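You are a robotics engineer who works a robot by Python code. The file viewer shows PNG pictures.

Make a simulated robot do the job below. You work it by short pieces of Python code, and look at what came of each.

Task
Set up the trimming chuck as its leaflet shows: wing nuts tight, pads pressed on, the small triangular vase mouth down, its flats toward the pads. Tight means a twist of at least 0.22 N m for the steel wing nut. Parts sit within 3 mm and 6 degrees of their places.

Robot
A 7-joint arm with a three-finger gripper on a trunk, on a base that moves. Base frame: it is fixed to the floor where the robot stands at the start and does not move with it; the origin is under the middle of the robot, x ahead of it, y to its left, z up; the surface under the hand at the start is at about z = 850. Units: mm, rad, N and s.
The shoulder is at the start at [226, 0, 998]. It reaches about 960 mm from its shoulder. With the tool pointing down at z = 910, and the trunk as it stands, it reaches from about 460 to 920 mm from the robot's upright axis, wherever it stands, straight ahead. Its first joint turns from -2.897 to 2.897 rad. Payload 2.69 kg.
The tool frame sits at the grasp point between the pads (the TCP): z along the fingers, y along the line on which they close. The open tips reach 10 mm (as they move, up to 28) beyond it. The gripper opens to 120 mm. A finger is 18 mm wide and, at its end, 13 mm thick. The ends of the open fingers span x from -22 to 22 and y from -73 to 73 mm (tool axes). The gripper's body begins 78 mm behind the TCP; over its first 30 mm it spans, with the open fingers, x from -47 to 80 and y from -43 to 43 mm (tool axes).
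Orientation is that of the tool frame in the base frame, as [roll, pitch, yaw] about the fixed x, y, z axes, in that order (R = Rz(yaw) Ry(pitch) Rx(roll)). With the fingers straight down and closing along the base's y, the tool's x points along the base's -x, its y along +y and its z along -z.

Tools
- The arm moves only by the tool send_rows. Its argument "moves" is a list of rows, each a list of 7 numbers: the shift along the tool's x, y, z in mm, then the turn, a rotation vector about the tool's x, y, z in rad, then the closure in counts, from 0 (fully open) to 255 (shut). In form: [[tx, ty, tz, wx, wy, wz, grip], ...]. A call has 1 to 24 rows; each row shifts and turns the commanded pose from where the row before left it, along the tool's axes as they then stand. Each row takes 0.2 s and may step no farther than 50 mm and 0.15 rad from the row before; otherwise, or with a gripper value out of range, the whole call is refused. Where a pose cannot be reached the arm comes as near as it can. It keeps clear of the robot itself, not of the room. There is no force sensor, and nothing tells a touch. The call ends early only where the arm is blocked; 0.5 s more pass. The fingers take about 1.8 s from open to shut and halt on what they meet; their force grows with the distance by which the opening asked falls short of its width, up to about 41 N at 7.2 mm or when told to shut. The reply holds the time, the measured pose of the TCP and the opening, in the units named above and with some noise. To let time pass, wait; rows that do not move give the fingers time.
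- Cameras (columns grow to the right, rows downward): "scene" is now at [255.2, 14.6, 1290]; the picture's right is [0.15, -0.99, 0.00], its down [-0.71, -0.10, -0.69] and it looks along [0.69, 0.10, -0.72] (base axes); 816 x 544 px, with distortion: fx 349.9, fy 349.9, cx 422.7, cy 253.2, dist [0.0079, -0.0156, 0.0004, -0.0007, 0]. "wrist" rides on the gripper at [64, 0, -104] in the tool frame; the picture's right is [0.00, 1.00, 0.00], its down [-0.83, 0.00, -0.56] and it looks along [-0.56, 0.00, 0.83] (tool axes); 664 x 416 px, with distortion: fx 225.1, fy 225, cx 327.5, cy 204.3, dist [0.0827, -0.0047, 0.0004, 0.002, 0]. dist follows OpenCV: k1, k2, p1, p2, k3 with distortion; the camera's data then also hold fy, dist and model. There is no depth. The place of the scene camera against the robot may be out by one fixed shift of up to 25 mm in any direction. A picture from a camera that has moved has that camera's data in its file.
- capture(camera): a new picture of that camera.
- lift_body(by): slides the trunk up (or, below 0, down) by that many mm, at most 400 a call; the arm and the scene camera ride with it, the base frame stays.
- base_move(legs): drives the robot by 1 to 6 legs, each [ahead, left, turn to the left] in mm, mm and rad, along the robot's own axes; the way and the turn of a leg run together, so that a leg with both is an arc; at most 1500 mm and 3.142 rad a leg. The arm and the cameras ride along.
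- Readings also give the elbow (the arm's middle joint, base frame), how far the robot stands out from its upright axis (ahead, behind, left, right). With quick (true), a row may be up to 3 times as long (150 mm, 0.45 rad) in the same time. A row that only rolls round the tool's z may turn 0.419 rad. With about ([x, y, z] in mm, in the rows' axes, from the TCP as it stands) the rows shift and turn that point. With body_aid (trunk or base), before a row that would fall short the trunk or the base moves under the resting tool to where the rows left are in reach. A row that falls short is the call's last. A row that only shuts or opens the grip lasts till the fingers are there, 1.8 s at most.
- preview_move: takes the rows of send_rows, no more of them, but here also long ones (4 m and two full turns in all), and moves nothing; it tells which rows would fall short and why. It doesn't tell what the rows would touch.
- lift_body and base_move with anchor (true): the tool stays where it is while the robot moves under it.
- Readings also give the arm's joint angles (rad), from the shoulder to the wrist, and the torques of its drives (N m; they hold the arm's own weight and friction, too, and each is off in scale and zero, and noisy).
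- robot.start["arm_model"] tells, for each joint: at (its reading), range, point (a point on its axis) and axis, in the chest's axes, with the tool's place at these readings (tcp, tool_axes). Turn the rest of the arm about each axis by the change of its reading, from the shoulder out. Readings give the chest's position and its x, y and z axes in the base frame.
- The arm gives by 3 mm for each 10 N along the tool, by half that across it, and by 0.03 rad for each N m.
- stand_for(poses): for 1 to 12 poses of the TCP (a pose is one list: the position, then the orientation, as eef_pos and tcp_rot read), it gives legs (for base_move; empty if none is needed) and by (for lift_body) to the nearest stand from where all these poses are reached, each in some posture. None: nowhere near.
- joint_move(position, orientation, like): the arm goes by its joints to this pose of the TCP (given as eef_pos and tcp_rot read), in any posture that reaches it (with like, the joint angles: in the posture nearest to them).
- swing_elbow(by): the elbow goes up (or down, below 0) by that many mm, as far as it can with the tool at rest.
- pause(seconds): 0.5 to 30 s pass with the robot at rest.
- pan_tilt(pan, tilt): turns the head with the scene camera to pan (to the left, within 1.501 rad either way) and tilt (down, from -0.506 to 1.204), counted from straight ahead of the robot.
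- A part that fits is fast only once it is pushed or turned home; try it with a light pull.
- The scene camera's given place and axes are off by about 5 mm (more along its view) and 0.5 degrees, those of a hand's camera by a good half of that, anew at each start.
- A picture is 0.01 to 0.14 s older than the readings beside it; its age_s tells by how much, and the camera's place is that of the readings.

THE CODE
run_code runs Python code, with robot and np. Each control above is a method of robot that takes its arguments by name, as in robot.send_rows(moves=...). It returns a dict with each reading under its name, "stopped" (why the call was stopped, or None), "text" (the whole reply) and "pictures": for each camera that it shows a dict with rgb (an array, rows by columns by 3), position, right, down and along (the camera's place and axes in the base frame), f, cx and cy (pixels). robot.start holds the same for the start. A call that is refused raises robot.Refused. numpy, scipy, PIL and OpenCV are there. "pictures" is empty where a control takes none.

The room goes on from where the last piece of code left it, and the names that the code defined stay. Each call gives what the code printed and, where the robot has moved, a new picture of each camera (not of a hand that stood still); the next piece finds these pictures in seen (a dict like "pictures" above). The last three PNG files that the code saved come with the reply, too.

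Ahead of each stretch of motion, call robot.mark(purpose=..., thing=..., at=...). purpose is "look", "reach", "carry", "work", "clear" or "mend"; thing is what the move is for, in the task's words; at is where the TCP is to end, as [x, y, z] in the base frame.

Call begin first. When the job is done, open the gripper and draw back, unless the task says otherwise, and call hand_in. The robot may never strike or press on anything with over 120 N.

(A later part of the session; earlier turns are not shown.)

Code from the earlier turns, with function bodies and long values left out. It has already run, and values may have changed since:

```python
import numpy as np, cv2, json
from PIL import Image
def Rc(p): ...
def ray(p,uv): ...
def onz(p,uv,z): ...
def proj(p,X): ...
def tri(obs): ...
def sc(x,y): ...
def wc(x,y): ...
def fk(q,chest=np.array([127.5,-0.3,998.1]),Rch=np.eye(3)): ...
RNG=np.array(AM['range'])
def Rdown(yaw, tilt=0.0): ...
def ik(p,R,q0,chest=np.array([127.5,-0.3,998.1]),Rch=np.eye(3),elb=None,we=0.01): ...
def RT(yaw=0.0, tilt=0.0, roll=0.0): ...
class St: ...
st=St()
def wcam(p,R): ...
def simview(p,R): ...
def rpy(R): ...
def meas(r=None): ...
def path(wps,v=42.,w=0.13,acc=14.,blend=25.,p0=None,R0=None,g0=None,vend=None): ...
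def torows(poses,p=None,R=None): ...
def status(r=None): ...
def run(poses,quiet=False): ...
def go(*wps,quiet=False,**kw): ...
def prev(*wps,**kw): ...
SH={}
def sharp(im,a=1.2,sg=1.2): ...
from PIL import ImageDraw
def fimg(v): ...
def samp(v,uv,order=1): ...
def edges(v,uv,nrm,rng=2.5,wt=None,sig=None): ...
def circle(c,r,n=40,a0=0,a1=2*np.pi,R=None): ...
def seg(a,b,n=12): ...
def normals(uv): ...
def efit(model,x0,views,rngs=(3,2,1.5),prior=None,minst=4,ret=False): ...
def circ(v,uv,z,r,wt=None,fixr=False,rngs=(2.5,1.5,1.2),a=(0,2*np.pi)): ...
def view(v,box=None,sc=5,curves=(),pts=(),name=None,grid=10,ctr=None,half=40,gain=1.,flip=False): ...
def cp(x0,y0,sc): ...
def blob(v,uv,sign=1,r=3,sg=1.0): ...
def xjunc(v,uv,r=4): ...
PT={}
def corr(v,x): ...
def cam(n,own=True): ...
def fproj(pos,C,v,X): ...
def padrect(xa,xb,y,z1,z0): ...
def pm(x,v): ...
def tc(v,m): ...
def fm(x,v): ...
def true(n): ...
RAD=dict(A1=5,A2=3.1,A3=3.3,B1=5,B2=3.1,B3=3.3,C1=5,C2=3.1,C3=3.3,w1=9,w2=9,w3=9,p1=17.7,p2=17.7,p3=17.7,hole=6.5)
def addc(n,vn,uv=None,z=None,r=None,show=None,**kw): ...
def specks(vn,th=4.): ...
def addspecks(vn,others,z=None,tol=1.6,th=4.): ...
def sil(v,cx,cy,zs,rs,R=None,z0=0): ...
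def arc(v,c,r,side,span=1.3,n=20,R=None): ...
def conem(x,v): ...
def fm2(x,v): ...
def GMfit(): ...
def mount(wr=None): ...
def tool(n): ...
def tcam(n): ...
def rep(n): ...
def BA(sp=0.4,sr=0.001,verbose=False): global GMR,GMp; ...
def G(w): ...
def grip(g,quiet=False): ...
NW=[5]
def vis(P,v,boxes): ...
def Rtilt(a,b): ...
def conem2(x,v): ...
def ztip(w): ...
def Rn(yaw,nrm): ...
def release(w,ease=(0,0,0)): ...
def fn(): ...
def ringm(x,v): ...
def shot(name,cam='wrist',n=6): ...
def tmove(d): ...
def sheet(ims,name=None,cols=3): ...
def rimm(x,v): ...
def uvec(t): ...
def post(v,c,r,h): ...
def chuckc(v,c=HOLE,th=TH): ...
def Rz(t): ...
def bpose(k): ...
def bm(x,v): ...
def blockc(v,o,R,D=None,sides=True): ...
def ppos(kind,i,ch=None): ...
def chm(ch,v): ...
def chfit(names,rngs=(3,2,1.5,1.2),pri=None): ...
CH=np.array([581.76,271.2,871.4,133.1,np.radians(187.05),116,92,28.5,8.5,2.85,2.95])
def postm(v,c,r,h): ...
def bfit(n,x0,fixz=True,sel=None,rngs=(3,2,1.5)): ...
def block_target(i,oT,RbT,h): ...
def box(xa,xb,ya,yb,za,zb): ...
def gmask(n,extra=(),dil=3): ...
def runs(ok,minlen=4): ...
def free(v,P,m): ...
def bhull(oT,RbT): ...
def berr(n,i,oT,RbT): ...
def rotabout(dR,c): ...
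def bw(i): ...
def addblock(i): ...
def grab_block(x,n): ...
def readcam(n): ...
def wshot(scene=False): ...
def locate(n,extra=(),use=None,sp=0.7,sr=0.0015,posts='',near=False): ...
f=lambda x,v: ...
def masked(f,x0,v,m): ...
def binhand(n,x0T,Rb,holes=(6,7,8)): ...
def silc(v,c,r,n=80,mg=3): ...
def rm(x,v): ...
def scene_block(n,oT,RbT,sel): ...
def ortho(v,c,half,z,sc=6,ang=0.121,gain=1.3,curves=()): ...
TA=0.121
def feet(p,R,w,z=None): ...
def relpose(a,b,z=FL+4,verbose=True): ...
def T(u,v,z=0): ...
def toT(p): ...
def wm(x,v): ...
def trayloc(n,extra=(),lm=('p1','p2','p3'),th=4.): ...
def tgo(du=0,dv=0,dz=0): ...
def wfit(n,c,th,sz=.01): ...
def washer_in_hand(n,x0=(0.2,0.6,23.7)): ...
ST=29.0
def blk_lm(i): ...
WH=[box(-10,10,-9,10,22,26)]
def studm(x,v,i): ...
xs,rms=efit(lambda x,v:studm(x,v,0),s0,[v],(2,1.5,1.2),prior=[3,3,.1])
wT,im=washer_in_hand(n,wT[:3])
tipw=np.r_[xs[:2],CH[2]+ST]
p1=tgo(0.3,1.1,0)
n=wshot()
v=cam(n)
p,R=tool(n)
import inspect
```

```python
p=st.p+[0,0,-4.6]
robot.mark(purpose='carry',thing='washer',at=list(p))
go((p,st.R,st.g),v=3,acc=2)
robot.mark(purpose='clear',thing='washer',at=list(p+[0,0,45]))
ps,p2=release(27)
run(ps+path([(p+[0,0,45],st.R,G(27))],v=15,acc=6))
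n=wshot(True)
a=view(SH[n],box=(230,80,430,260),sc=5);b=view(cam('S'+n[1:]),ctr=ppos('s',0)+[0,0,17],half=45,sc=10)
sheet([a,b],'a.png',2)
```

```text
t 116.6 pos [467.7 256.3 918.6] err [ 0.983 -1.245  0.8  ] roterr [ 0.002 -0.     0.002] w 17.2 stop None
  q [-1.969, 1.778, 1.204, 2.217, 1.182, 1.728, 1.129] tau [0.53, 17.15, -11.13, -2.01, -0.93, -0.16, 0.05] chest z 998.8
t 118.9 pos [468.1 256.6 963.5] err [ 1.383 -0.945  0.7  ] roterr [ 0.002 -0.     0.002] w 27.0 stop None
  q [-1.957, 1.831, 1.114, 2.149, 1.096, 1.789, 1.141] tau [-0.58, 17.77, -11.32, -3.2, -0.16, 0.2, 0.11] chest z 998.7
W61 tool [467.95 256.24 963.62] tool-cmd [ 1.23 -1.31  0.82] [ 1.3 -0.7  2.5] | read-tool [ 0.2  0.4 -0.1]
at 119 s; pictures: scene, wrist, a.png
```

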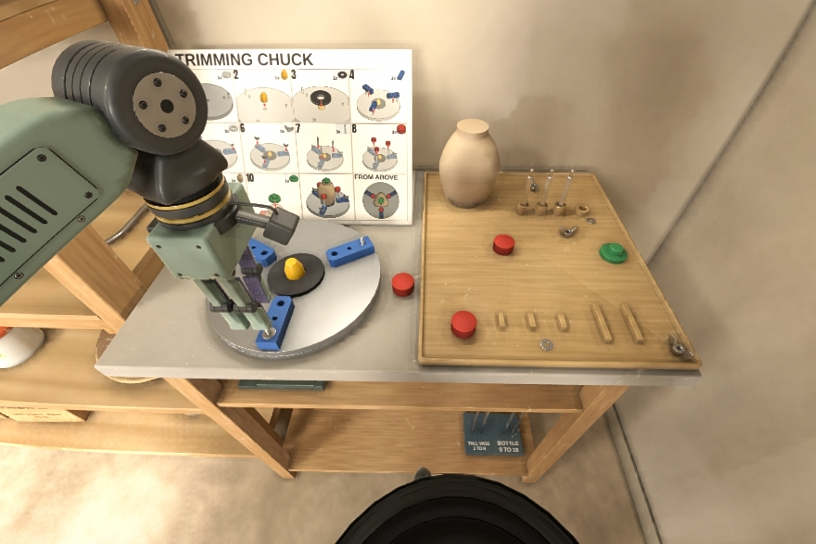

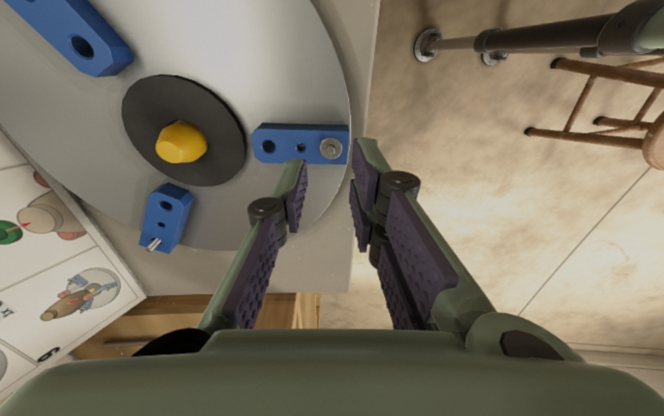

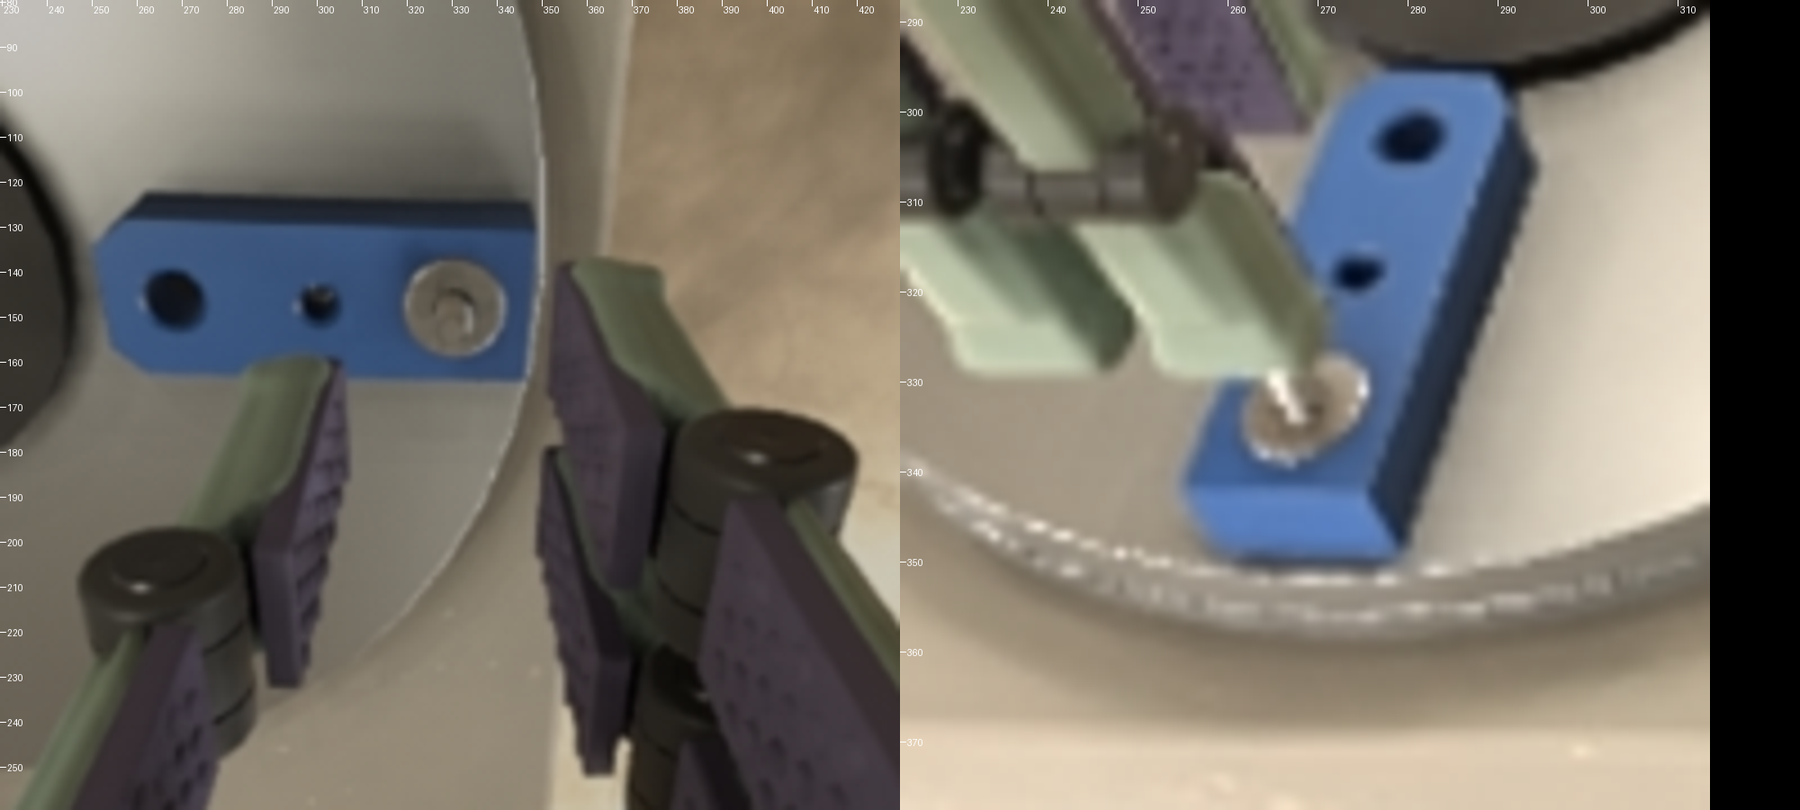

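```python
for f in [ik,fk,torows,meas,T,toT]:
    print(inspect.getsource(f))
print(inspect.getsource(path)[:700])
print(st.last['text'])
S=cam('S61')
for px in [(640,480),(620,410),(655,535)]: print('baseboard',onz(S,px,0).round(0))
for px in [(700,373),(697,366),(596,174),(650,275),(97,367)]: print('table',onz(S,px,849).round(0),toT(onz(S,px,849)).round(0))
```

```text
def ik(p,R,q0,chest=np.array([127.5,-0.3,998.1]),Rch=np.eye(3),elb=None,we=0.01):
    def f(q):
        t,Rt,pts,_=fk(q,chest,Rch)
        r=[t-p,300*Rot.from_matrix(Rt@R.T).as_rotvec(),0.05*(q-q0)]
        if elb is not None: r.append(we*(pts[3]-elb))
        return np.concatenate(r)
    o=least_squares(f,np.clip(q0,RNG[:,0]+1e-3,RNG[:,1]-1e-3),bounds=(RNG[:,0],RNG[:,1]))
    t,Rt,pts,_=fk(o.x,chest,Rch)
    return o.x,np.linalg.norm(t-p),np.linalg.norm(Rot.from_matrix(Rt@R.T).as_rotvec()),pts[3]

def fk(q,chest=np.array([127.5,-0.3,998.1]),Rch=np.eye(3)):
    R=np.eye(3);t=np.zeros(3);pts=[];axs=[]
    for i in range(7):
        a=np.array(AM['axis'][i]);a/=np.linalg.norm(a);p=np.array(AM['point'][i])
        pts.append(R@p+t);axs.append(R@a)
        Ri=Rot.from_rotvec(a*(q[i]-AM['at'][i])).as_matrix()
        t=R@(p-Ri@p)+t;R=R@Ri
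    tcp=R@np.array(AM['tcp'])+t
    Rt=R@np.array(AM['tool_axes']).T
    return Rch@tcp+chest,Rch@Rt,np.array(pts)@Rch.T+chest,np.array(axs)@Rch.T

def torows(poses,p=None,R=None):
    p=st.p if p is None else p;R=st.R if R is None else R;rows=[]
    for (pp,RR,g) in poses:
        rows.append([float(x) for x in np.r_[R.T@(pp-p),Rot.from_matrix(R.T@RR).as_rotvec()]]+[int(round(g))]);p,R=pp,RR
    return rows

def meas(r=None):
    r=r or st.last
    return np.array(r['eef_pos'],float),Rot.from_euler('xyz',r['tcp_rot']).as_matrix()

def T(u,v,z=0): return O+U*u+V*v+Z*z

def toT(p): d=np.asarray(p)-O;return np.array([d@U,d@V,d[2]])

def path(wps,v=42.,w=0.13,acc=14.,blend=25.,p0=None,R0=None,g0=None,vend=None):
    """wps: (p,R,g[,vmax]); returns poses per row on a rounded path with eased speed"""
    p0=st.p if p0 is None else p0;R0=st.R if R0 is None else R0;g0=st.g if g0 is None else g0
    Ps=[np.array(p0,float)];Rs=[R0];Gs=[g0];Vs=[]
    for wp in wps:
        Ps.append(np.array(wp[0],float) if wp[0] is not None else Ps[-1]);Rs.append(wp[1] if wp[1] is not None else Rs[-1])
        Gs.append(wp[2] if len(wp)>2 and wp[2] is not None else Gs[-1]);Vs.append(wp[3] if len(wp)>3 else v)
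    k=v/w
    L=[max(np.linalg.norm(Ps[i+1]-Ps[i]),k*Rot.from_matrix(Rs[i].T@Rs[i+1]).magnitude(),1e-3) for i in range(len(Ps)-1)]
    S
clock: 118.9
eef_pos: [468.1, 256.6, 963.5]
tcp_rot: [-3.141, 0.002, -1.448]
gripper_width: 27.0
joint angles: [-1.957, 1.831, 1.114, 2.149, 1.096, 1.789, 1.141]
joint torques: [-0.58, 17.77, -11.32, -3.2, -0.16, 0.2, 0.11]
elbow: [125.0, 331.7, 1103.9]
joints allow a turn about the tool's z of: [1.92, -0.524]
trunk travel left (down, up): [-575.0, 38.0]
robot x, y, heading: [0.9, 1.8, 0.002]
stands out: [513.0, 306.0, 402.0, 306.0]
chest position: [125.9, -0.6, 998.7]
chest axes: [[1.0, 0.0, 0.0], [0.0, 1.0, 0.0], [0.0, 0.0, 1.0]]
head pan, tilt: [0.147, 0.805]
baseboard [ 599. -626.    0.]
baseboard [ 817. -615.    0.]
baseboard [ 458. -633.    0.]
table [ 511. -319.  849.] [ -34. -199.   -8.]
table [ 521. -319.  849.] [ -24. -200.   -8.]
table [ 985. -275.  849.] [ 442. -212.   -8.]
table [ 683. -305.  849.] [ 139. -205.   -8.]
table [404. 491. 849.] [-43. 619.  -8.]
at 119 s; pictures: none, as the robot has not moved
```

```python
YF=TA+np.pi/2
def thumbpose(u,v,z,th,w,yaw=YF,Tf=T):
    """tool pose that puts the thumb pad's lower edge (2 mm above the tip) at tray coords (u,v,z)"""
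    R=RT(yaw,0,-th);e=np.array([0,-w/2,ztip(w)-2.0]);return Tf(u,v,z)-R@e,R
q0=np.array(st.last['joint angles'])
qn=[l[3]['joint angles'] for l in st.log if np.linalg.norm(l[0]-T(-27,-45,29))<30][-1];print(qn)
for dx,dz in [(0,0),(0,-60),(0,-120),(0,-160),(-60,0),(-100,0),(-140,0)]:
    o=[]
    for (u,z,th,w) in [(10,0,22,56),(-5.6,0,22,38),(-14,15,8,38)]:
        p,R=thumbpose(u,1,z,np.radians(th),w);q,e,er,el=ik(p,R,np.array(qn),chest=np.array([126+dx,-.6,998.7+dz]))
        o.append((q.round(2),round(e,1),round(er,3)))
    print(dx,dz);[print('   ',x) for x in o]
print(RNG)
```

```text
Traceback (most recent call last):
  File "code86", line 6, in <module>
    qn=[l[3]['joint angles'] for l in st.log if np.linalg.norm(l[0]-T(-27,-45,29))<30][-1];print(qn)
       ~~~~~~~~~~~~~~~~~~~~~~~~~~~~~~~~~~~~~~~~~~~~~~~~~~~~~~~~~~~~~~~~~~~~~~~~~~~~~~~^^^^
IndexError: list index out of range
at 119 s; pictures: none, as the robot has not moved
```

```python
for l in st.log[-22:]: print(toT(l[0]).round(1),l[2],l[3]['joint angles'],l[3]['gripper_width'],l[3]['chest position'])
qn=[l[3]['joint angles'] for l in st.log if abs(toT(l[0])[0]+27)<8 and toT(l[0])[2]<35][-1];print(qn)
for dx,dz in [(0,0),(0,-60),(0,-120),(0,-160),(-60,0),(-100,0),(-140,0)]:
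    o=[]
    for (u,z,th,w) in [(10,0,22,56),(-5.6,0,22,38),(-14,15,8,38)]:
        p,R=thumbpose(u,1,z,np.radians(th),w);q,e,er,el=ik(p,R,np.array(qn),chest=np.array([126+dx,-.6,998.7+dz]))
        o.append((q.round(2),round(e,1),round(er,3)))
    print(dx,dz);[print('   ',x) for x in o]
print(RNG)
```

```text
[ 3.6 -2.3 26.8] 220 [-0.819, 1.721, 1.236, 2.344, 1.227, 1.698, 2.232] 17.0 [126.1, 1.8, 997.8]
[ 3.6 -2.3 33.8] 220 [-0.817, 1.728, 1.22, 2.337, 1.211, 1.705, 2.231] 15.8 [126.3, 1.7, 997.7]
[ 3.6 -2.3 33.8] 208 [-0.817, 1.728, 1.22, 2.337, 1.211, 1.705, 2.231] 21.9 [126.3, 1.7, 997.7]
[ 3.4 -2.9 28. ] 208 [-0.817, 1.721, 1.236, 2.346, 1.227, 1.696, 2.229] 21.9 [126.3, 1.7, 997.7]
[ 3.4 -2.9 19. ] 208 [-0.815, 1.719, 1.239, 2.344, 1.232, 1.696, 2.229] 21.9 [124.6, 0.4, 998.6]
[ 3.4 -2.9 26.6] 208 [-0.815, 1.721, 1.236, 2.344, 1.227, 1.7, 2.229] 21.9 [127.0, -0.6, 997.5]
[ 3.4 -2.9 26.6] 218 [-0.817, 1.721, 1.236, 2.344, 1.227, 1.7, 2.231] 16.8 [127.1, -0.5, 997.8]
[ 3.4 -2.9 26.6] 204 [-0.815, 1.721, 1.236, 2.344, 1.227, 1.698, 2.229] 22.8 [127.0, -0.6, 997.8]
[-27.5  95.6  43.6] 166 [-1.285, 1.902, 1.14, 2.51, 1.035, 1.534, 0.157] 41.3 [127.3, -0.6, 998.0]
[-27.2  95.1  27. ] 166 [-1.276, 1.895, 1.189, 2.532, 1.082, 1.506, 0.145] 40.7 [127.2, -0.6, 998.0]
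[-27.2  95.1  27. ] 198 [-1.276, 1.894, 1.19, 2.527, 1.08, 1.508, 0.147] 26.7 [127.2, -0.5, 998.0]
[-27.2  95.1  27. ] 213 [-1.278, 1.895, 1.189, 2.532, 1.084, 1.506, 0.143] 20.2 [127.3, -0.6, 998.0]
[-28.8  95.1  32.5] 213 [-1.278, 1.897, 1.175, 2.527, 1.068, 1.515, 0.145] 19.4 [127.3, -0.6, 997.9]
[-28.8  95.1  32.5] 204 [-1.279, 1.897, 1.175, 2.527, 1.068, 1.515, 0.145] 23.6 [127.3, -0.6, 997.9]
[-27.8  95.9  27.2] 204 [-1.276, 1.895, 1.189, 2.531, 1.082, 1.508, 0.143] 24.0 [127.2, -0.6, 998.0]
[-27.8  95.9  27.2] 223 [-1.274, 1.894, 1.192, 2.527, 1.08, 1.51, 0.147] 17.2 [127.3, -0.6, 998.0]
[-27.8  95.9  41.2] 223 [-1.283, 1.901, 1.15, 2.508, 1.038, 1.534, 0.159] 17.2 [127.3, -0.6, 998.0]
[ -7.8 378.5  98.7] 223 [-1.962, 1.826, 1.134, 2.159, 1.108, 1.773, 1.145] 17.2 [125.9, -0.6, 998.7]
[ -8.4 378.1  71.4] 223 [-1.967, 1.792, 1.182, 2.203, 1.157, 1.742, 1.133] 17.2 [125.9, -0.6, 998.7]
[ -8.1 379.2  65.4] 223 [-1.97, 1.782, 1.196, 2.208, 1.173, 1.735, 1.136] 17.2 [125.9, -0.6, 998.7]
[ -8.1 379.2  60.8] 223 [-1.969, 1.778, 1.204, 2.217, 1.182, 1.728, 1.129] 17.2 [125.9, -0.4, 998.8]
[ -8.1 379.2 105.8] 198 [-1.957, 1.831, 1.114, 2.149, 1.096, 1.789, 1.141] 27.0 [125.9, -0.6, 998.7]
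[-1.274, 1.894, 1.192, 2.527, 1.08, 1.51, 0.147]
0 0
    (array([-0.85,  2.16,  1.31,  2.57,  1.36,  1.35, -0.35]), np.float64(19.7), np.float64(0.051))
    (array([-0.84,  2.16,  1.28,  2.57,  1.33,  1.37, -0.36]), np.float64(21.9), np.float64(0.057))
    (array([-0.95,  2.08,  1.2 ,  2.52,  1.13,  1.38, -0.18]), np.float64(0.0), np.float64(0.0))
0 -60
    (array([-0.99,  2.16,  1.05,  2.57,  1.21,  1.42, -0.27]), np.float64(2.2), np.float64(0.006))
    (array([-0.98,  2.16,  1.02,  2.57,  1.18,  1.43, -0.28]), np.float64(3.6), np.float64(0.009))
    (array([-1.01,  2.14,  1.03,  2.42,  0.96,  1.46, -0.09]), np.float64(0.0), np.float64(0.0))
0 -120
    (array([-1.03,  2.16,  0.88,  2.46,  1.08,  1.53, -0.18]), np.float64(0.0), np.float64(0.0))
    (array([-1.03,  2.16,  0.85,  2.47,  1.06,  1.55, -0.19]), np.float64(0.0), np.float64(0.0))
    (array([-1.03,  2.16,  0.91,  2.3 ,  0.85,  1.59, -0.03]), np.float64(0.0), np.float64(0.0))
0 -160
    (array([-1.03,  2.16,  0.8 ,  2.37,  1.02,  1.62, -0.14]), np.float64(0.0), np.float64(0.0))
    (array([-1.02,  2.16,  0.77,  2.38,  1.  ,  1.64, -0.15]), np.float64(0.0), np.float64(0.0))
    (array([-1.01,  2.16,  0.84,  2.21,  0.81,  1.69, -0.02]), np.float64(0.0), np.float64(0.0))
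-60 0
    (array([-0.87,  2.02,  1.36,  2.52,  1.52,  1.41, -0.26]), np.float64(0.0), np.float64(0.0))
    (array([-0.88,  2.04,  1.34,  2.53,  1.5 ,  1.41, -0.28]), np.float64(0.0), np.float64(0.0))
    (array([-0.9 ,  2.03,  1.31,  2.37,  1.21,  1.43, -0.06]), np.float64(0.0), np.float64(0.0))
-100 0
    (array([-0.86,  1.99,  1.41,  2.41,  1.56,  1.41, -0.17]), np.float64(0.0), np.float64(0.0))
    (array([-0.86,  2.  ,  1.4 ,  2.43,  1.54,  1.41, -0.18]), np.float64(0.0), np.float64(0.0))
    (array([-0.87,  2.  ,  1.36,  2.26,  1.25,  1.45,  0.02]), np.float64(0.0), np.float64(0.0))
-140 0
    (array([-0.83,  1.96,  1.46,  2.3 ,  1.59,  1.41, -0.08]), np.float64(0.0), np.float64(0.0))
    (array([-0.84,  1.98,  1.44,  2.32,  1.58,  1.41, -0.09]), np.float64(0.0), np.float64(0.0))
    (array([-0.82,  1.97,  1.41,  2.14,  1.29,  1.47,  0.1 ]), np.float64(0.0), np.float64(0.0))
[[-2.862  2.862]
 [-1.152  2.164]
 [-2.566  2.566]
 [ 0.035  2.566]
 [-2.862  2.862]
 [-2.007  2.007]
 [-3.002  3.002]]
at 119 s; pictures: none, as the robot has not moved
```

```python
v=cam('W61');print(v['position'],v['along'],v['down'])
for px in [(428,45),(495,60),(555,65),(530,132),(598,122)]: print(px,onz(v,px,0).round(0))
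# which stored wrist pictures see the floor behind the robot?
P=np.array([[-420,0,50],[-380,150,50],[-380,-150,50.]])
for n in SH:
    if n[0]!='W': continue
    v=cam(n);c=(P-v['position'])@Rc(v);uv=proj(v,P)
    ok=(c[:,2]>100)&(uv[:,0]>0)&(uv[:,0]<664)&(uv[:,1]>0)&(uv[:,1]<330)
    if ok.any(): print(n,ok,uv.round(0).tolist())
```

```text
[ 476.755  193.872 1063.549] [-0.073  0.556 -0.828] [-0.109  0.821  0.56 ]
(428, 45) [107. 147.   0.]
(495, 60) [-159.  168.    0.]
(555, 65) [-382.  166.    0.]
(530, 132) [-457.  404.    0.]
(598, 122) [-692.  341.    0.]
W10 [ True  True  True] [[547.0, 189.0], [521.0, 219.0], [557.0, 154.0]]
W11 [ True  True  True] [[557.0, 194.0], [529.0, 224.0], [568.0, 157.0]]
W12 [ True  True  True] [[557.0, 193.0], [529.0, 224.0], [568.0, 156.0]]
W13 [False  True False] [[682.0, -7.0], [617.0, 56.0], [735.0, -95.0]]
W14 [False  True False] [[701.0, -8.0], [630.0, 58.0], [762.0, -102.0]]
W15 [ True  True  True] [[587.0, 135.0], [549.0, 168.0], [611.0, 92.0]]
W16 [ True  True  True] [[597.0, 138.0], [557.0, 172.0], [623.0, 93.0]]
W17 [ True  True  True] [[530.0, 183.0], [494.0, 200.0], [563.0, 153.0]]
W18 [ True  True  True] [[539.0, 183.0], [501.0, 200.0], [574.0, 152.0]]
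W19 [ True  True  True] [[543.0, 186.0], [504.0, 204.0], [580.0, 155.0]]
W20 [ True  True  True] [[567.0, 159.0], [534.0, 188.0], [587.0, 122.0]]
W21 [ True  True  True] [[578.0, 162.0], [543.0, 192.0], [600.0, 124.0]]
W50 [ True  True  True] [[571.0, 108.0], [532.0, 147.0], [597.0, 56.0]]
W51 [ True  True  True] [[576.0, 109.0], [535.0, 148.0], [602.0, 56.0]]
W52 [ True  True  True] [[574.0, 109.0], [534.0, 148.0], [601.0, 56.0]]
W53 [ True  True  True] [[577.0, 109.0], [536.0, 148.0], [604.0, 56.0]]
W54 [ True  True  True] [[573.0, 109.0], [533.0, 148.0], [600.0, 56.0]]
W55 [ True  True  True] [[574.0, 108.0], [533.0, 148.0], [600.0, 56.0]]
W56 [ True  True  True] [[573.0, 108.0], [533.0, 148.0], [600.0, 56.0]]
W57 [ True  True  True] [[568.0, 107.0], [529.0, 146.0], [594.0, 55.0]]
W58 [ True  True False] [[627.0, 2.0], [572.0, 61.0], [670.0, -81.0]]
W59 [False  True False] [[636.0, -0.0], [578.0, 61.0], [682.0, -87.0]]
W60 [False  True False] [[638.0, -2.0], [579.0, 60.0], [684.0, -90.0]]
W61 [ True  True False] [[624.0, 1.0], [570.0, 60.0], [667.0, -81.0]]
at 119 s; pictures: none, as the robot has not moved
```

```python
ims=[view(cam(n),box=(0,0,664,416),sc=1.35,curves=[(circle([0,0,0],306,150),0),(circle([-90,0,0],306,150),1)],grid=50) for n in ['W20','W57','W10','W61']]
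sheet(ims,'a.png',2)
```

```text
at 119 s; pictures: a.png
```

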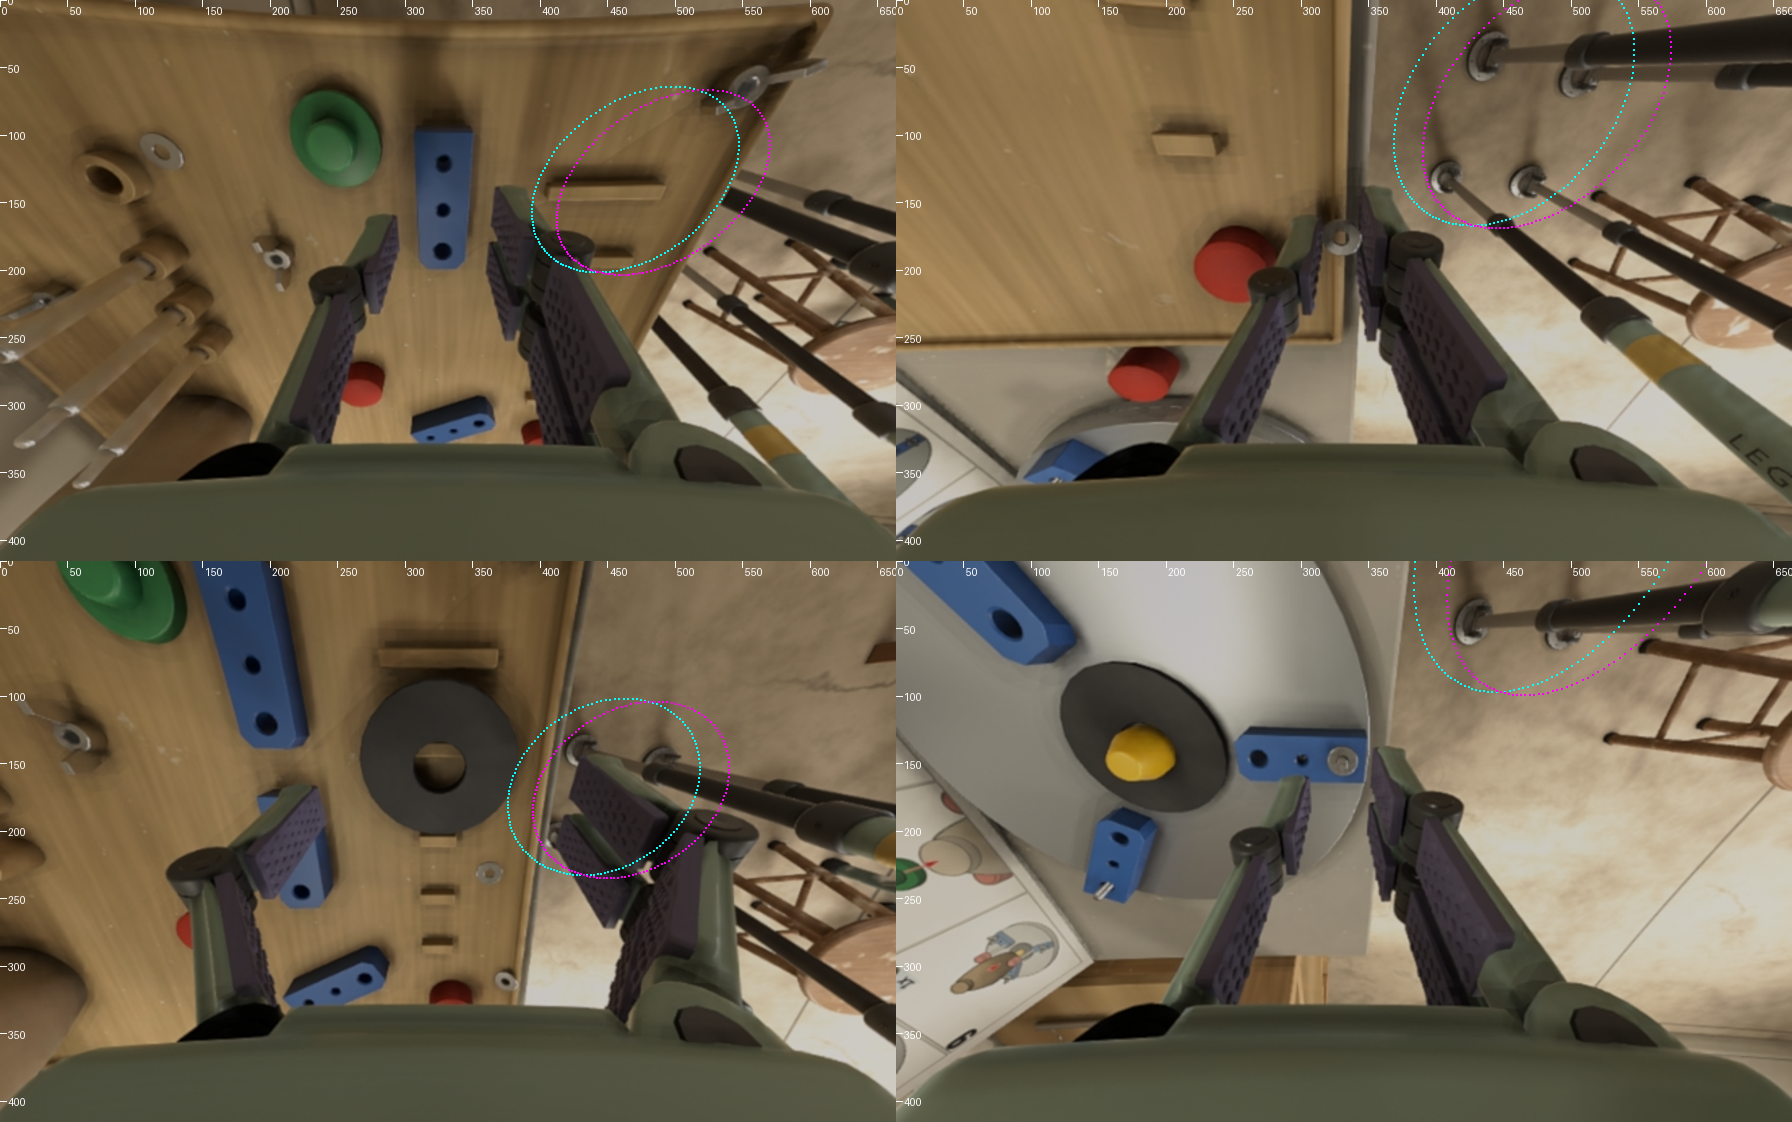

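```python
print([k for k in st.last.keys()])
def basepose(r): return np.array(r['robot x, y, heading'],float)
def bmove(legs):
    b0=basepose(st.last);r=robot.base_move(legs=legs);b1=basepose(r);print(r['stopped'],b0,b1)
    Q=Rz(b1[2]-b0[2]);e0=meas(st.last)[0]-st.p
    st.p=np.r_[b1[:2],0]+Q@(st.p-np.r_[b0[:2],0]);st.R=Q@st.R;st.last=r
    st.log.append((st.p.copy(),st.R.copy(),st.g,{k:v for k,v in r.items() if k!='pictures'}));print('err before',e0);status();return r
p,R=thumbpose(14,1,18,np.radians(22),58)
robot.mark(purpose='reach',thing='washer',at=list(p))
r=bmove([[-75,0,0]])
print(r['text'])
```

```text
['stopped', 'text', 'clock', 'eef_pos', 'tcp_rot', 'gripper_width', 'joint angles', 'joint torques', 'elbow', "joints allow a turn about the tool's z of", 'trunk travel left (down, up)', 'robot x, y, heading', 'stands out', 'chest position', 'chest axes', 'head pan, tilt', 'pictures']
None [0.9   1.8   0.002] [-75.6    -0.3    -0.001]
err before [ 1.383 -0.945  0.7  ]
t 120.2 pos [393.1 254.8 963.8] err [2.117 0.753 1.   ] roterr [ 0.002 -0.002  0.004] w 27.0 stop None
  q [-1.957, 1.831, 1.114, 2.149, 1.096, 1.789, 1.141] tau [-0.32, 17.95, -11.31, -3.21, -0.12, 0.11, 0.1] chest z 996.7
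clock: 120.2
eef_pos: [393.1, 254.8, 963.8]
tcp_rot: [-3.139, 0.002, -1.449]
gripper_width: 27.0
joint angles: [-1.957, 1.831, 1.114, 2.149, 1.096, 1.789, 1.141]
joint torques: [-0.32, 17.95, -11.31, -3.21, -0.12, 0.11, 0.1]
elbow: [52.7, 331.3, 1105.5]
trunk travel left (down, up): [-574.0, 39.0]
robot x, y, heading: [-75.6, -0.3, -0.001]
stands out: [512.0, 306.0, 402.0, 306.0]
chest position: [52.1, -0.8, 996.7]
chest axes: [[1.0, 0.0, 0.0005], [0.0, 1.0, 0.0], [-0.0005, 0.0, 1.0]]
head pan, tilt: [0.147, 0.805]
at 120 s; pictures: scene, wrist
```

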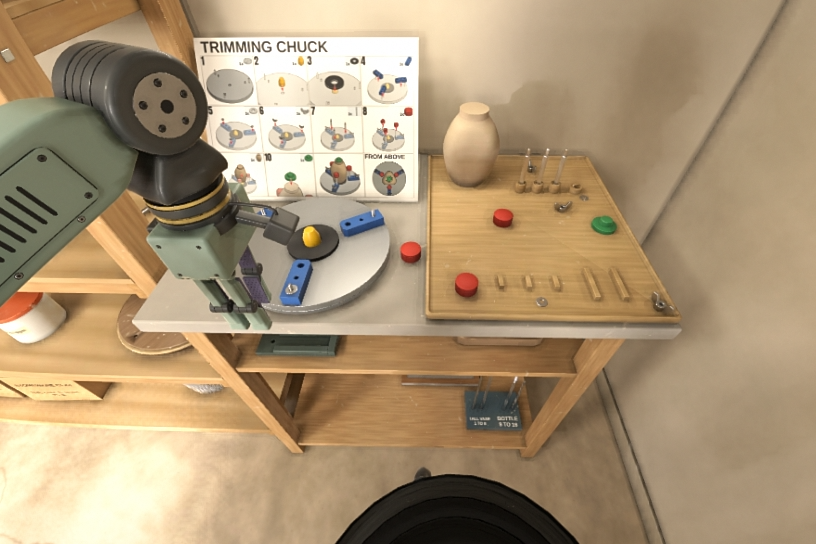

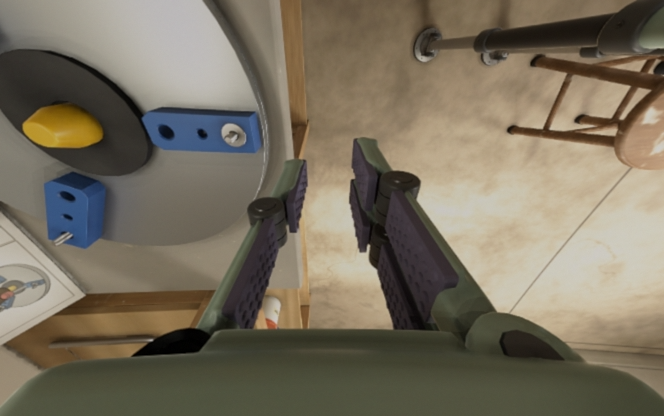

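```python
st.R=Rz(0.002)@st.R;st.p=meas()[0]-np.array([1.3,-1.2,0.8])
n=wshot(True)
cs=locate(n,near=True)
S=cam('S'+n[1:])
for k in ['p1','p2','p3']:
    u,x,rms=circ(S,proj(S,PT[k]),PT[k][2],RAD[k],rngs=(4,2,1.2));print(k,(onz(S,u,PT[k][2])-PT[k]).round(1),round(rms,2))
S0=cam('S61')
for k in ['p1','p2','p3']:
    u,x,rms=circ(S0,proj(S0,PT[k]),PT[k][2],RAD[k],rngs=(4,2,1.2));print(k,(onz(S0,u,PT[k][2])-PT[k]).round(1),round(rms,2))
a=view(cam(n),box=(0,0,330,260),sc=3,curves=cs);b=ortho(S0,T(130,-150),(190,90),857,sc=2.2);c=ortho(S,T(130,-150),(190,90),857,sc=2.2)
sheet([a,b,c],'a.png',3)
```

```text
W62 tool [393.3  255.15 963.66] tool-cmd [ 1.5  -0.85  0.66] [ 2.  -1.7  3. ] | read-tool [-0.2 -0.4  0.1]
locate W62 [-0.15  0.52  0.73] [-0.1  0.4 -2.1] rms 0.41 tool shift [-0.01  0.86 -0.31]
W62 tool [393.29 256.01 963.35] tool-cmd [1.49 0.01 0.35] [ 2.2 -2.5  5. ] | read-tool [-0.2 -1.2  0.4]
p1 [-0.2  0.1  0. ] 0.28
p2 [-0.7  0.  -0. ] 0.27
p3 [-0.1 -0.   0. ] 0.16
p1 [ 0. -0.  0.] 0.24
p2 [-0.4  0.1  0. ] 0.23
p3 [-0.  0.  0.] 0.21
at 120 s; pictures: a.png
```

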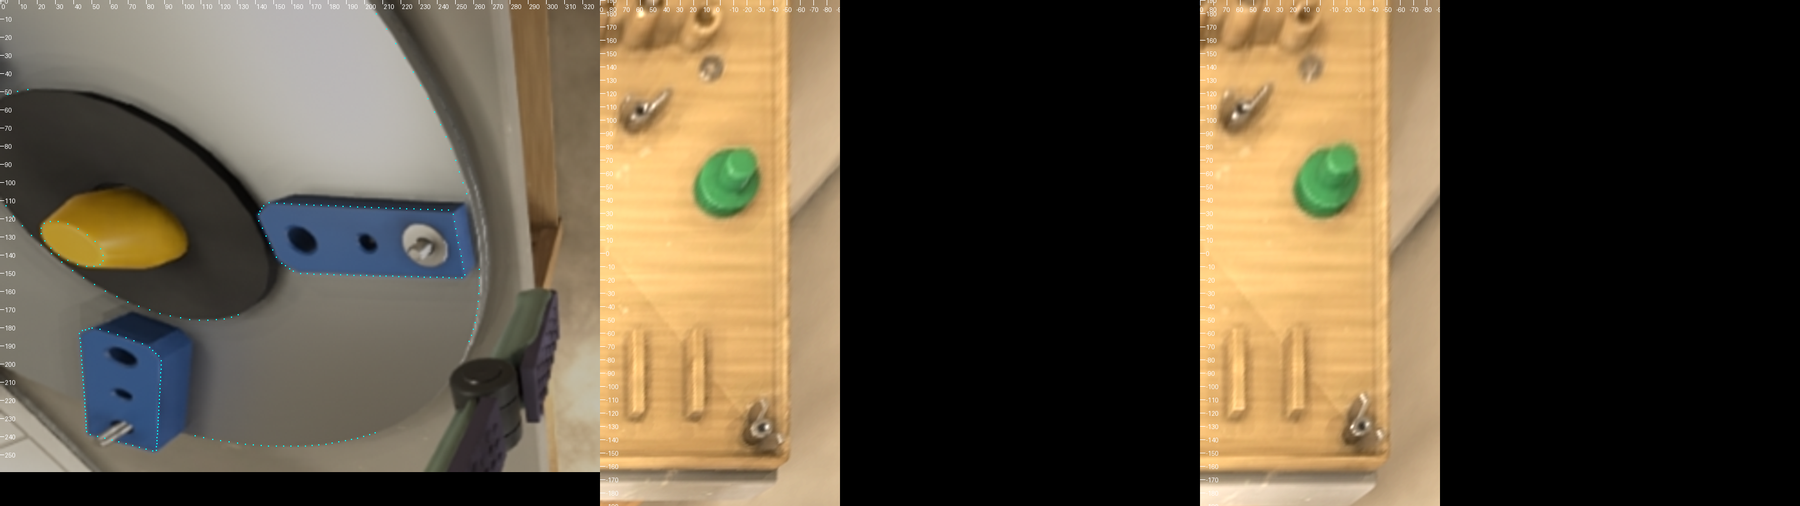

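```python
TH=np.radians(22)
p,R=thumbpose(13,1.2,14,TH,58);p=p-np.array([0.8,-0.5,0.7])
pm=p+[-25,30,45]
prev((pm,R,G(58)),(p,R,G(58),15))
robot.mark(purpose='reach',thing='washer',at=list(p))
go((pm,R,G(58)),(p,R,G(58),15),v=45)
n=wshot(True);trayloc(n)
x,cs=wfit(n,(-1.4,1.2,1.6),0)
a=view(cam(n),box=(230,100,430,260),sc=5,curves=cs);b=view(cam('S'+n[1:]),ctr=T(-10,0,0),half=40,sc=10)
sheet([a,b],'a.png',2)
```

```text
15 rows every row is in reach
t 123.4 pos [ 497.1 -114.2  886.3] err [0.665 4.82  3.593] roterr [0.006 0.007 0.002] w 58.7 stop None
  q [-0.846, 1.871, 1.299, 2.456, 1.541, 1.587, -0.197] tau [1.63, 14.61, -9.4, -4.39, 2.99, -2.16, -0.09] chest z 997.0
W63 tool [ 496.88 -114.56  885.52] tool-cmd [0.45 4.46 2.81] [6.4 7.5 1.7] | read-tool [0.2 0.4 0.8]
trayloc W63 19 pts, med res 0.13 shift [-0.11 -0.09  0.4 ]
   tool in tray axes [-23.16   6.09  28.92] tool-cmd [0.34 4.37 3.21]
washer [ 0.076  1.658  1.6   -0.01  -0.013  8.587] 0.2 in tool [  4.673 -11.517  33.933]
at 123 s; pictures: scene, wrist, a.png
```

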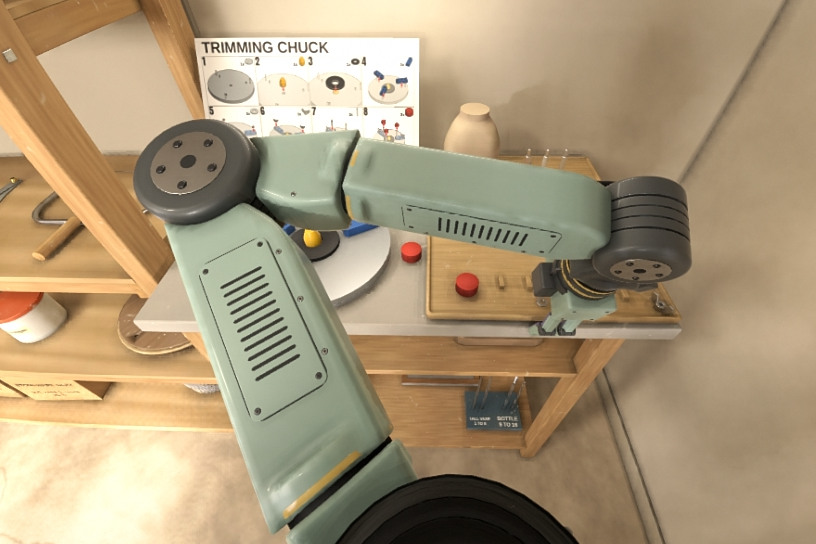

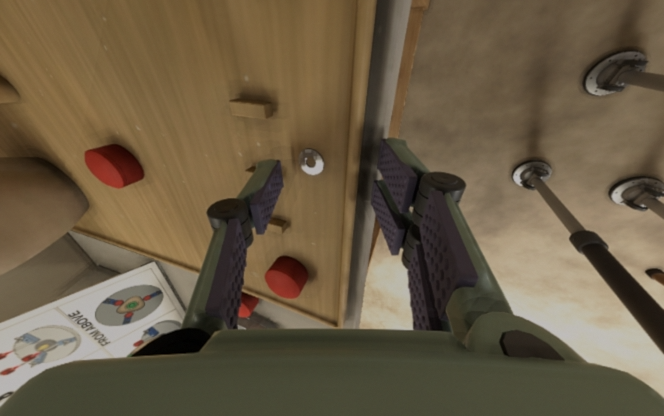

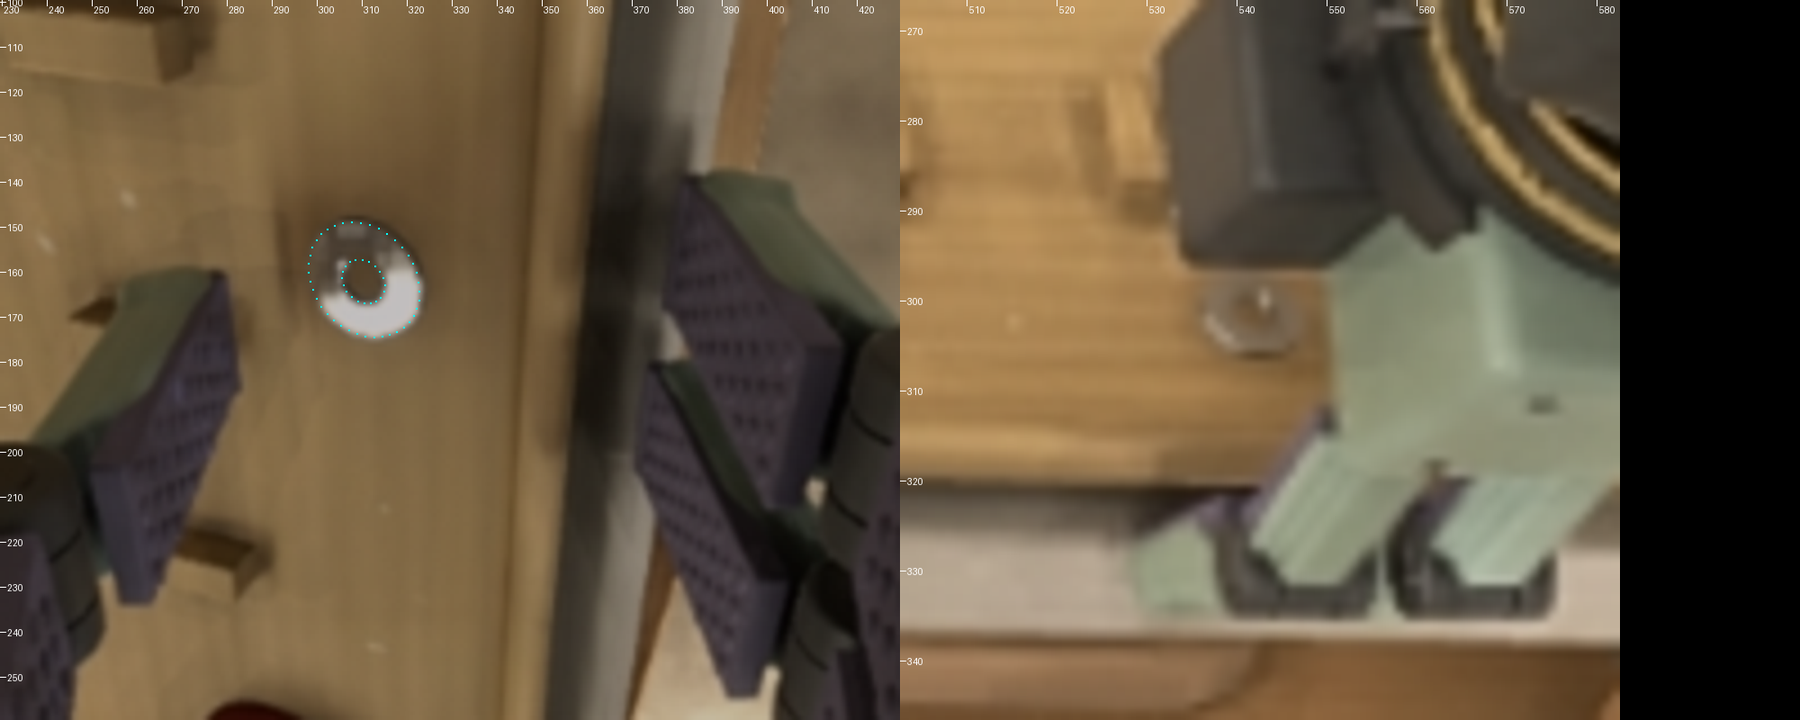

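```python
def tl(u,z,v0=-60,v1=80,n=50): return np.array([T(u,v,z) for v in np.linspace(v0,v1,n)])
cs=[(tl(-23.6,0),0),(tl(-23.6,4.8),0),(tl(-29.6,4.8),2),(tl(-29.6,-8),2),(tl(-37.5,-8),1),(tl(-37.5,-35),3)]
a=view(cam('W63'),box=(320,60,440,280),sc=4,curves=cs,gain=1.4);b=view(cam('S63'),ctr=T(-30,0,-8),half=45,sc=9,curves=cs)
c=view(cam('W57'),box=(280,20,400,240),sc=4,curves=cs,gain=1.4)
sheet([a,b,c],'a.png',3)
for l in st.log[-12:]: print(toT(l[0]).round(1),l[2],np.round(l[3]['eef_pos']-l[0],1),l[3]['joint angles'],l[3]['joint torques'])
print(st.last['text'])
```

```text
[-28.8  95.1  32.5] 213 [ 0.6 -0.2  1.6] [-1.278, 1.897, 1.175, 2.527, 1.068, 1.515, 0.145] [-0.09, 14.46, -9.13, -3.87, -0.13, 0.09, 0.08]
[-28.8  95.1  32.5] 204 [ 0.6 -0.2  1.7] [-1.279, 1.897, 1.175, 2.527, 1.068, 1.515, 0.145] [-0.09, 14.06, -9.39, -3.82, -0.02, 0.03, 0.1]
[-27.8  95.9  27.2] 204 [ 0.6 -0.7  2.2] [-1.276, 1.895, 1.189, 2.531, 1.082, 1.508, 0.143] [-0.39, 14.25, -8.41, -3.06, -0.35, -0.11, 0.12]
[-27.8  95.9  27.2] 223 [ 1.1 -0.6  1.9] [-1.274, 1.894, 1.192, 2.527, 1.08, 1.51, 0.147] [-0.02, 13.59, -8.12, -2.62, -0.92, 0.04, 0.1]
[-27.8  95.9  41.2] 223 [0.2 0.4 0.7] [-1.283, 1.901, 1.15, 2.508, 1.038, 1.534, 0.159] [-0.17, 14.18, -9.18, -4.03, -0.1, 0.09, 0.06]
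[ -7.8 378.5  98.7] 223 [ 0.7 -0.9 -0.2] [-1.962, 1.826, 1.134, 2.159, 1.108, 1.773, 1.145] [-0.04, 17.35, -11.72, -3.63, -0.1, 0.07, 0.04]
[ -8.4 378.1  71.4] 223 [-0.9 -1.8  0.9] [-1.967, 1.792, 1.182, 2.203, 1.157, 1.742, 1.133] [0.13, 17.82, -11.75, -2.68, -0.13, -0.03, 0.03]
[ -8.1 379.2  65.4] 223 [-1.1 -0.6  0.2] [-1.97, 1.782, 1.196, 2.208, 1.173, 1.735, 1.136] [-0.33, 17.41, -11.55, -2.89, -0.01, -0.01, 0.05]
[ -8.1 379.2  60.8] 223 [ 1.  -1.2  0.8] [-1.969, 1.778, 1.204, 2.217, 1.182, 1.728, 1.129] [0.53, 17.15, -11.13, -2.01, -0.93, -0.16, 0.05]
[ -8.1 379.2 105.8] 198 [ 1.4 -0.9  0.7] [-1.957, 1.831, 1.114, 2.149, 1.096, 1.789, 1.141] [-0.58, 17.77, -11.32, -3.2, -0.16, 0.2, 0.11]
[-83.7 384.9 105.8] 198 [2.1 0.8 1. ] [-1.957, 1.831, 1.114, 2.149, 1.096, 1.789, 1.141] [-0.32, 17.95, -11.31, -3.21, -0.12, 0.11, 0.1]
[-24.    1.8  25.7] 132 [0.7 4.8 3.6] [-0.846, 1.871, 1.299, 2.456, 1.541, 1.587, -0.197] [1.63, 14.61, -9.4, -4.39, 2.99, -2.16, -0.09]
clock: 123.4
eef_pos: [497.1, -114.2, 886.3]
tcp_rot: [-2.764, 0.007, -1.448]
gripper_width: 58.7
joint angles: [-0.846, 1.871, 1.299, 2.456, 1.541, 1.587, -0.197]
joint torques: [1.63, 14.61, -9.4, -4.39, 2.99, -2.16, -0.09]
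elbow: [402.6, 233.2, 1114.5]
joints allow a turn about the tool's z of: [3.142, -2.793]
trunk travel left (down, up): [-574.0, 39.0]
robot x, y, heading: [-73.8, -3.0, -0.0]
stands out: [621.0, 306.0, 306.0, 306.0]
chest position: [50.7, 1.3, 997.0]
chest axes: [[1.0, 0.0005, 0.0012], [-0.0005, 1.0, -0.0008], [-0.0012, 0.0008, 1.0]]
head pan, tilt: [0.147, 0.805]
at 123 s; pictures: a.png
```

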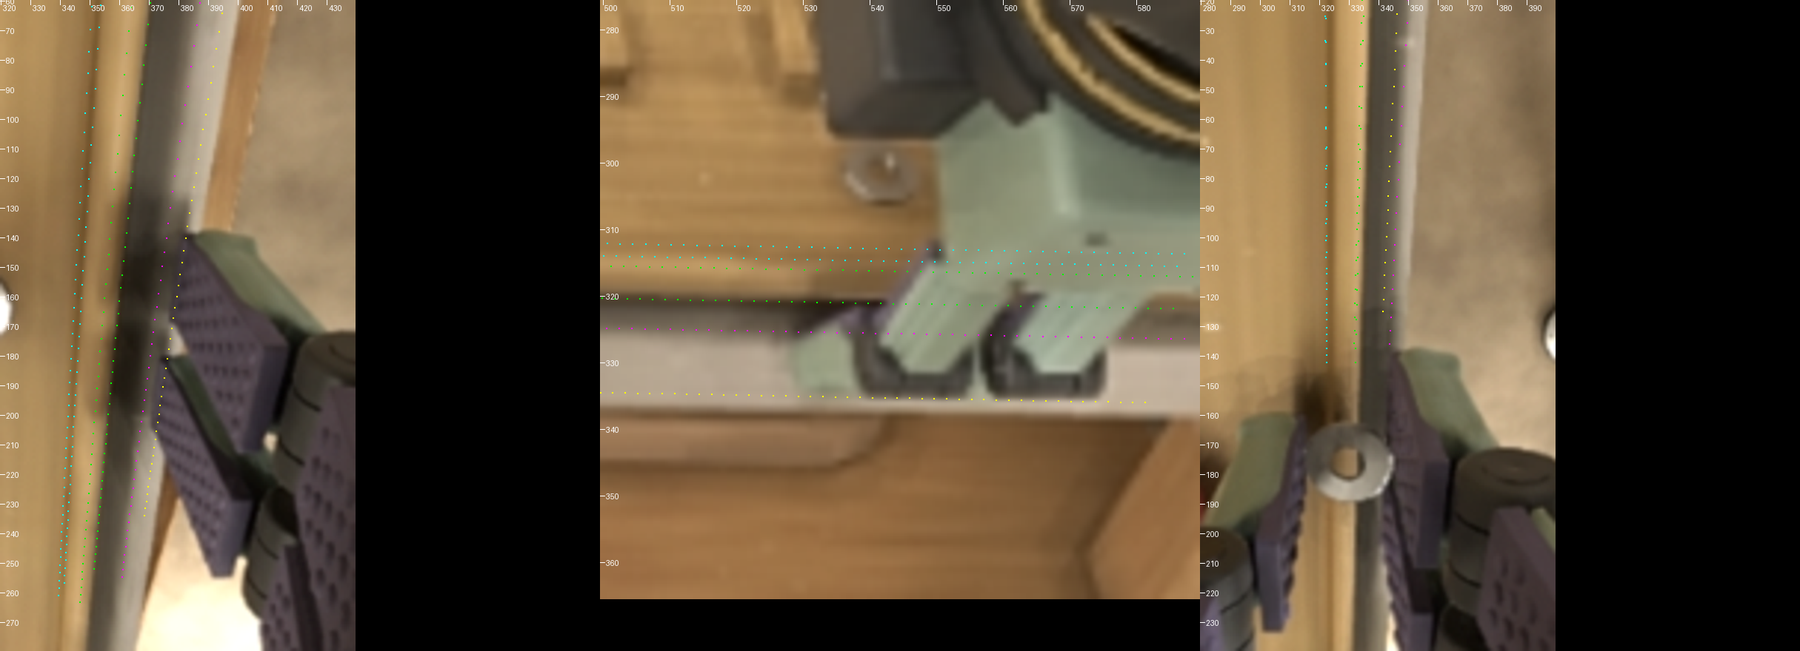

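```python
def prof(n,z,us,v0,v1):
    v=cam(n);o=[]
    for u in us:
        uv=proj(v,tl(u,z,v0,v1,30)).astype(np.float32);o.append(cv2.remap(v['rgb'].astype(np.float32),uv[:,:1],uv[:,1:],cv2.INTER_LINEAR).mean())
    return np.array(o)
us=np.arange(-48,-18,0.25)
W=900;im=Image.new('RGB',(W*2,600),'white');d=ImageDraw.Draw(im)
for k,z in enumerate([-8,4.8]):
  for n,v0,v1,c in [('W57',20,60,'red'),('W63',-60,-25,'blue'),('S63',40,120,'green'),('W50',20,60,'orange'),('W53',20,60,'purple')]:
    pr=prof(n,z,us,v0,v1);d.line([(k*W+(u+48)*30,600-y*2.8) for u,y in zip(us,pr)],fill=c)
  for u in range(-48,-18,2): d.line([k*W+(u+48)*30,0,k*W+(u+48)*30,600],fill=(220,220,220));d.text((k*W+(u+48)*30,5),str(u),fill='black')
im.save('a.png')
for n in ['W57','W63','W50','W53']: print(n,toT(cam(n)['position']).round(1))
```

```text
W57 [-25.8  34.3 142.6]
W63 [-58.9 -57.5 121.8]
W50 [-26.4  33.7 144.7]
W53 [-26.5  32.6 129.3]
at 123 s; pictures: a.png
```

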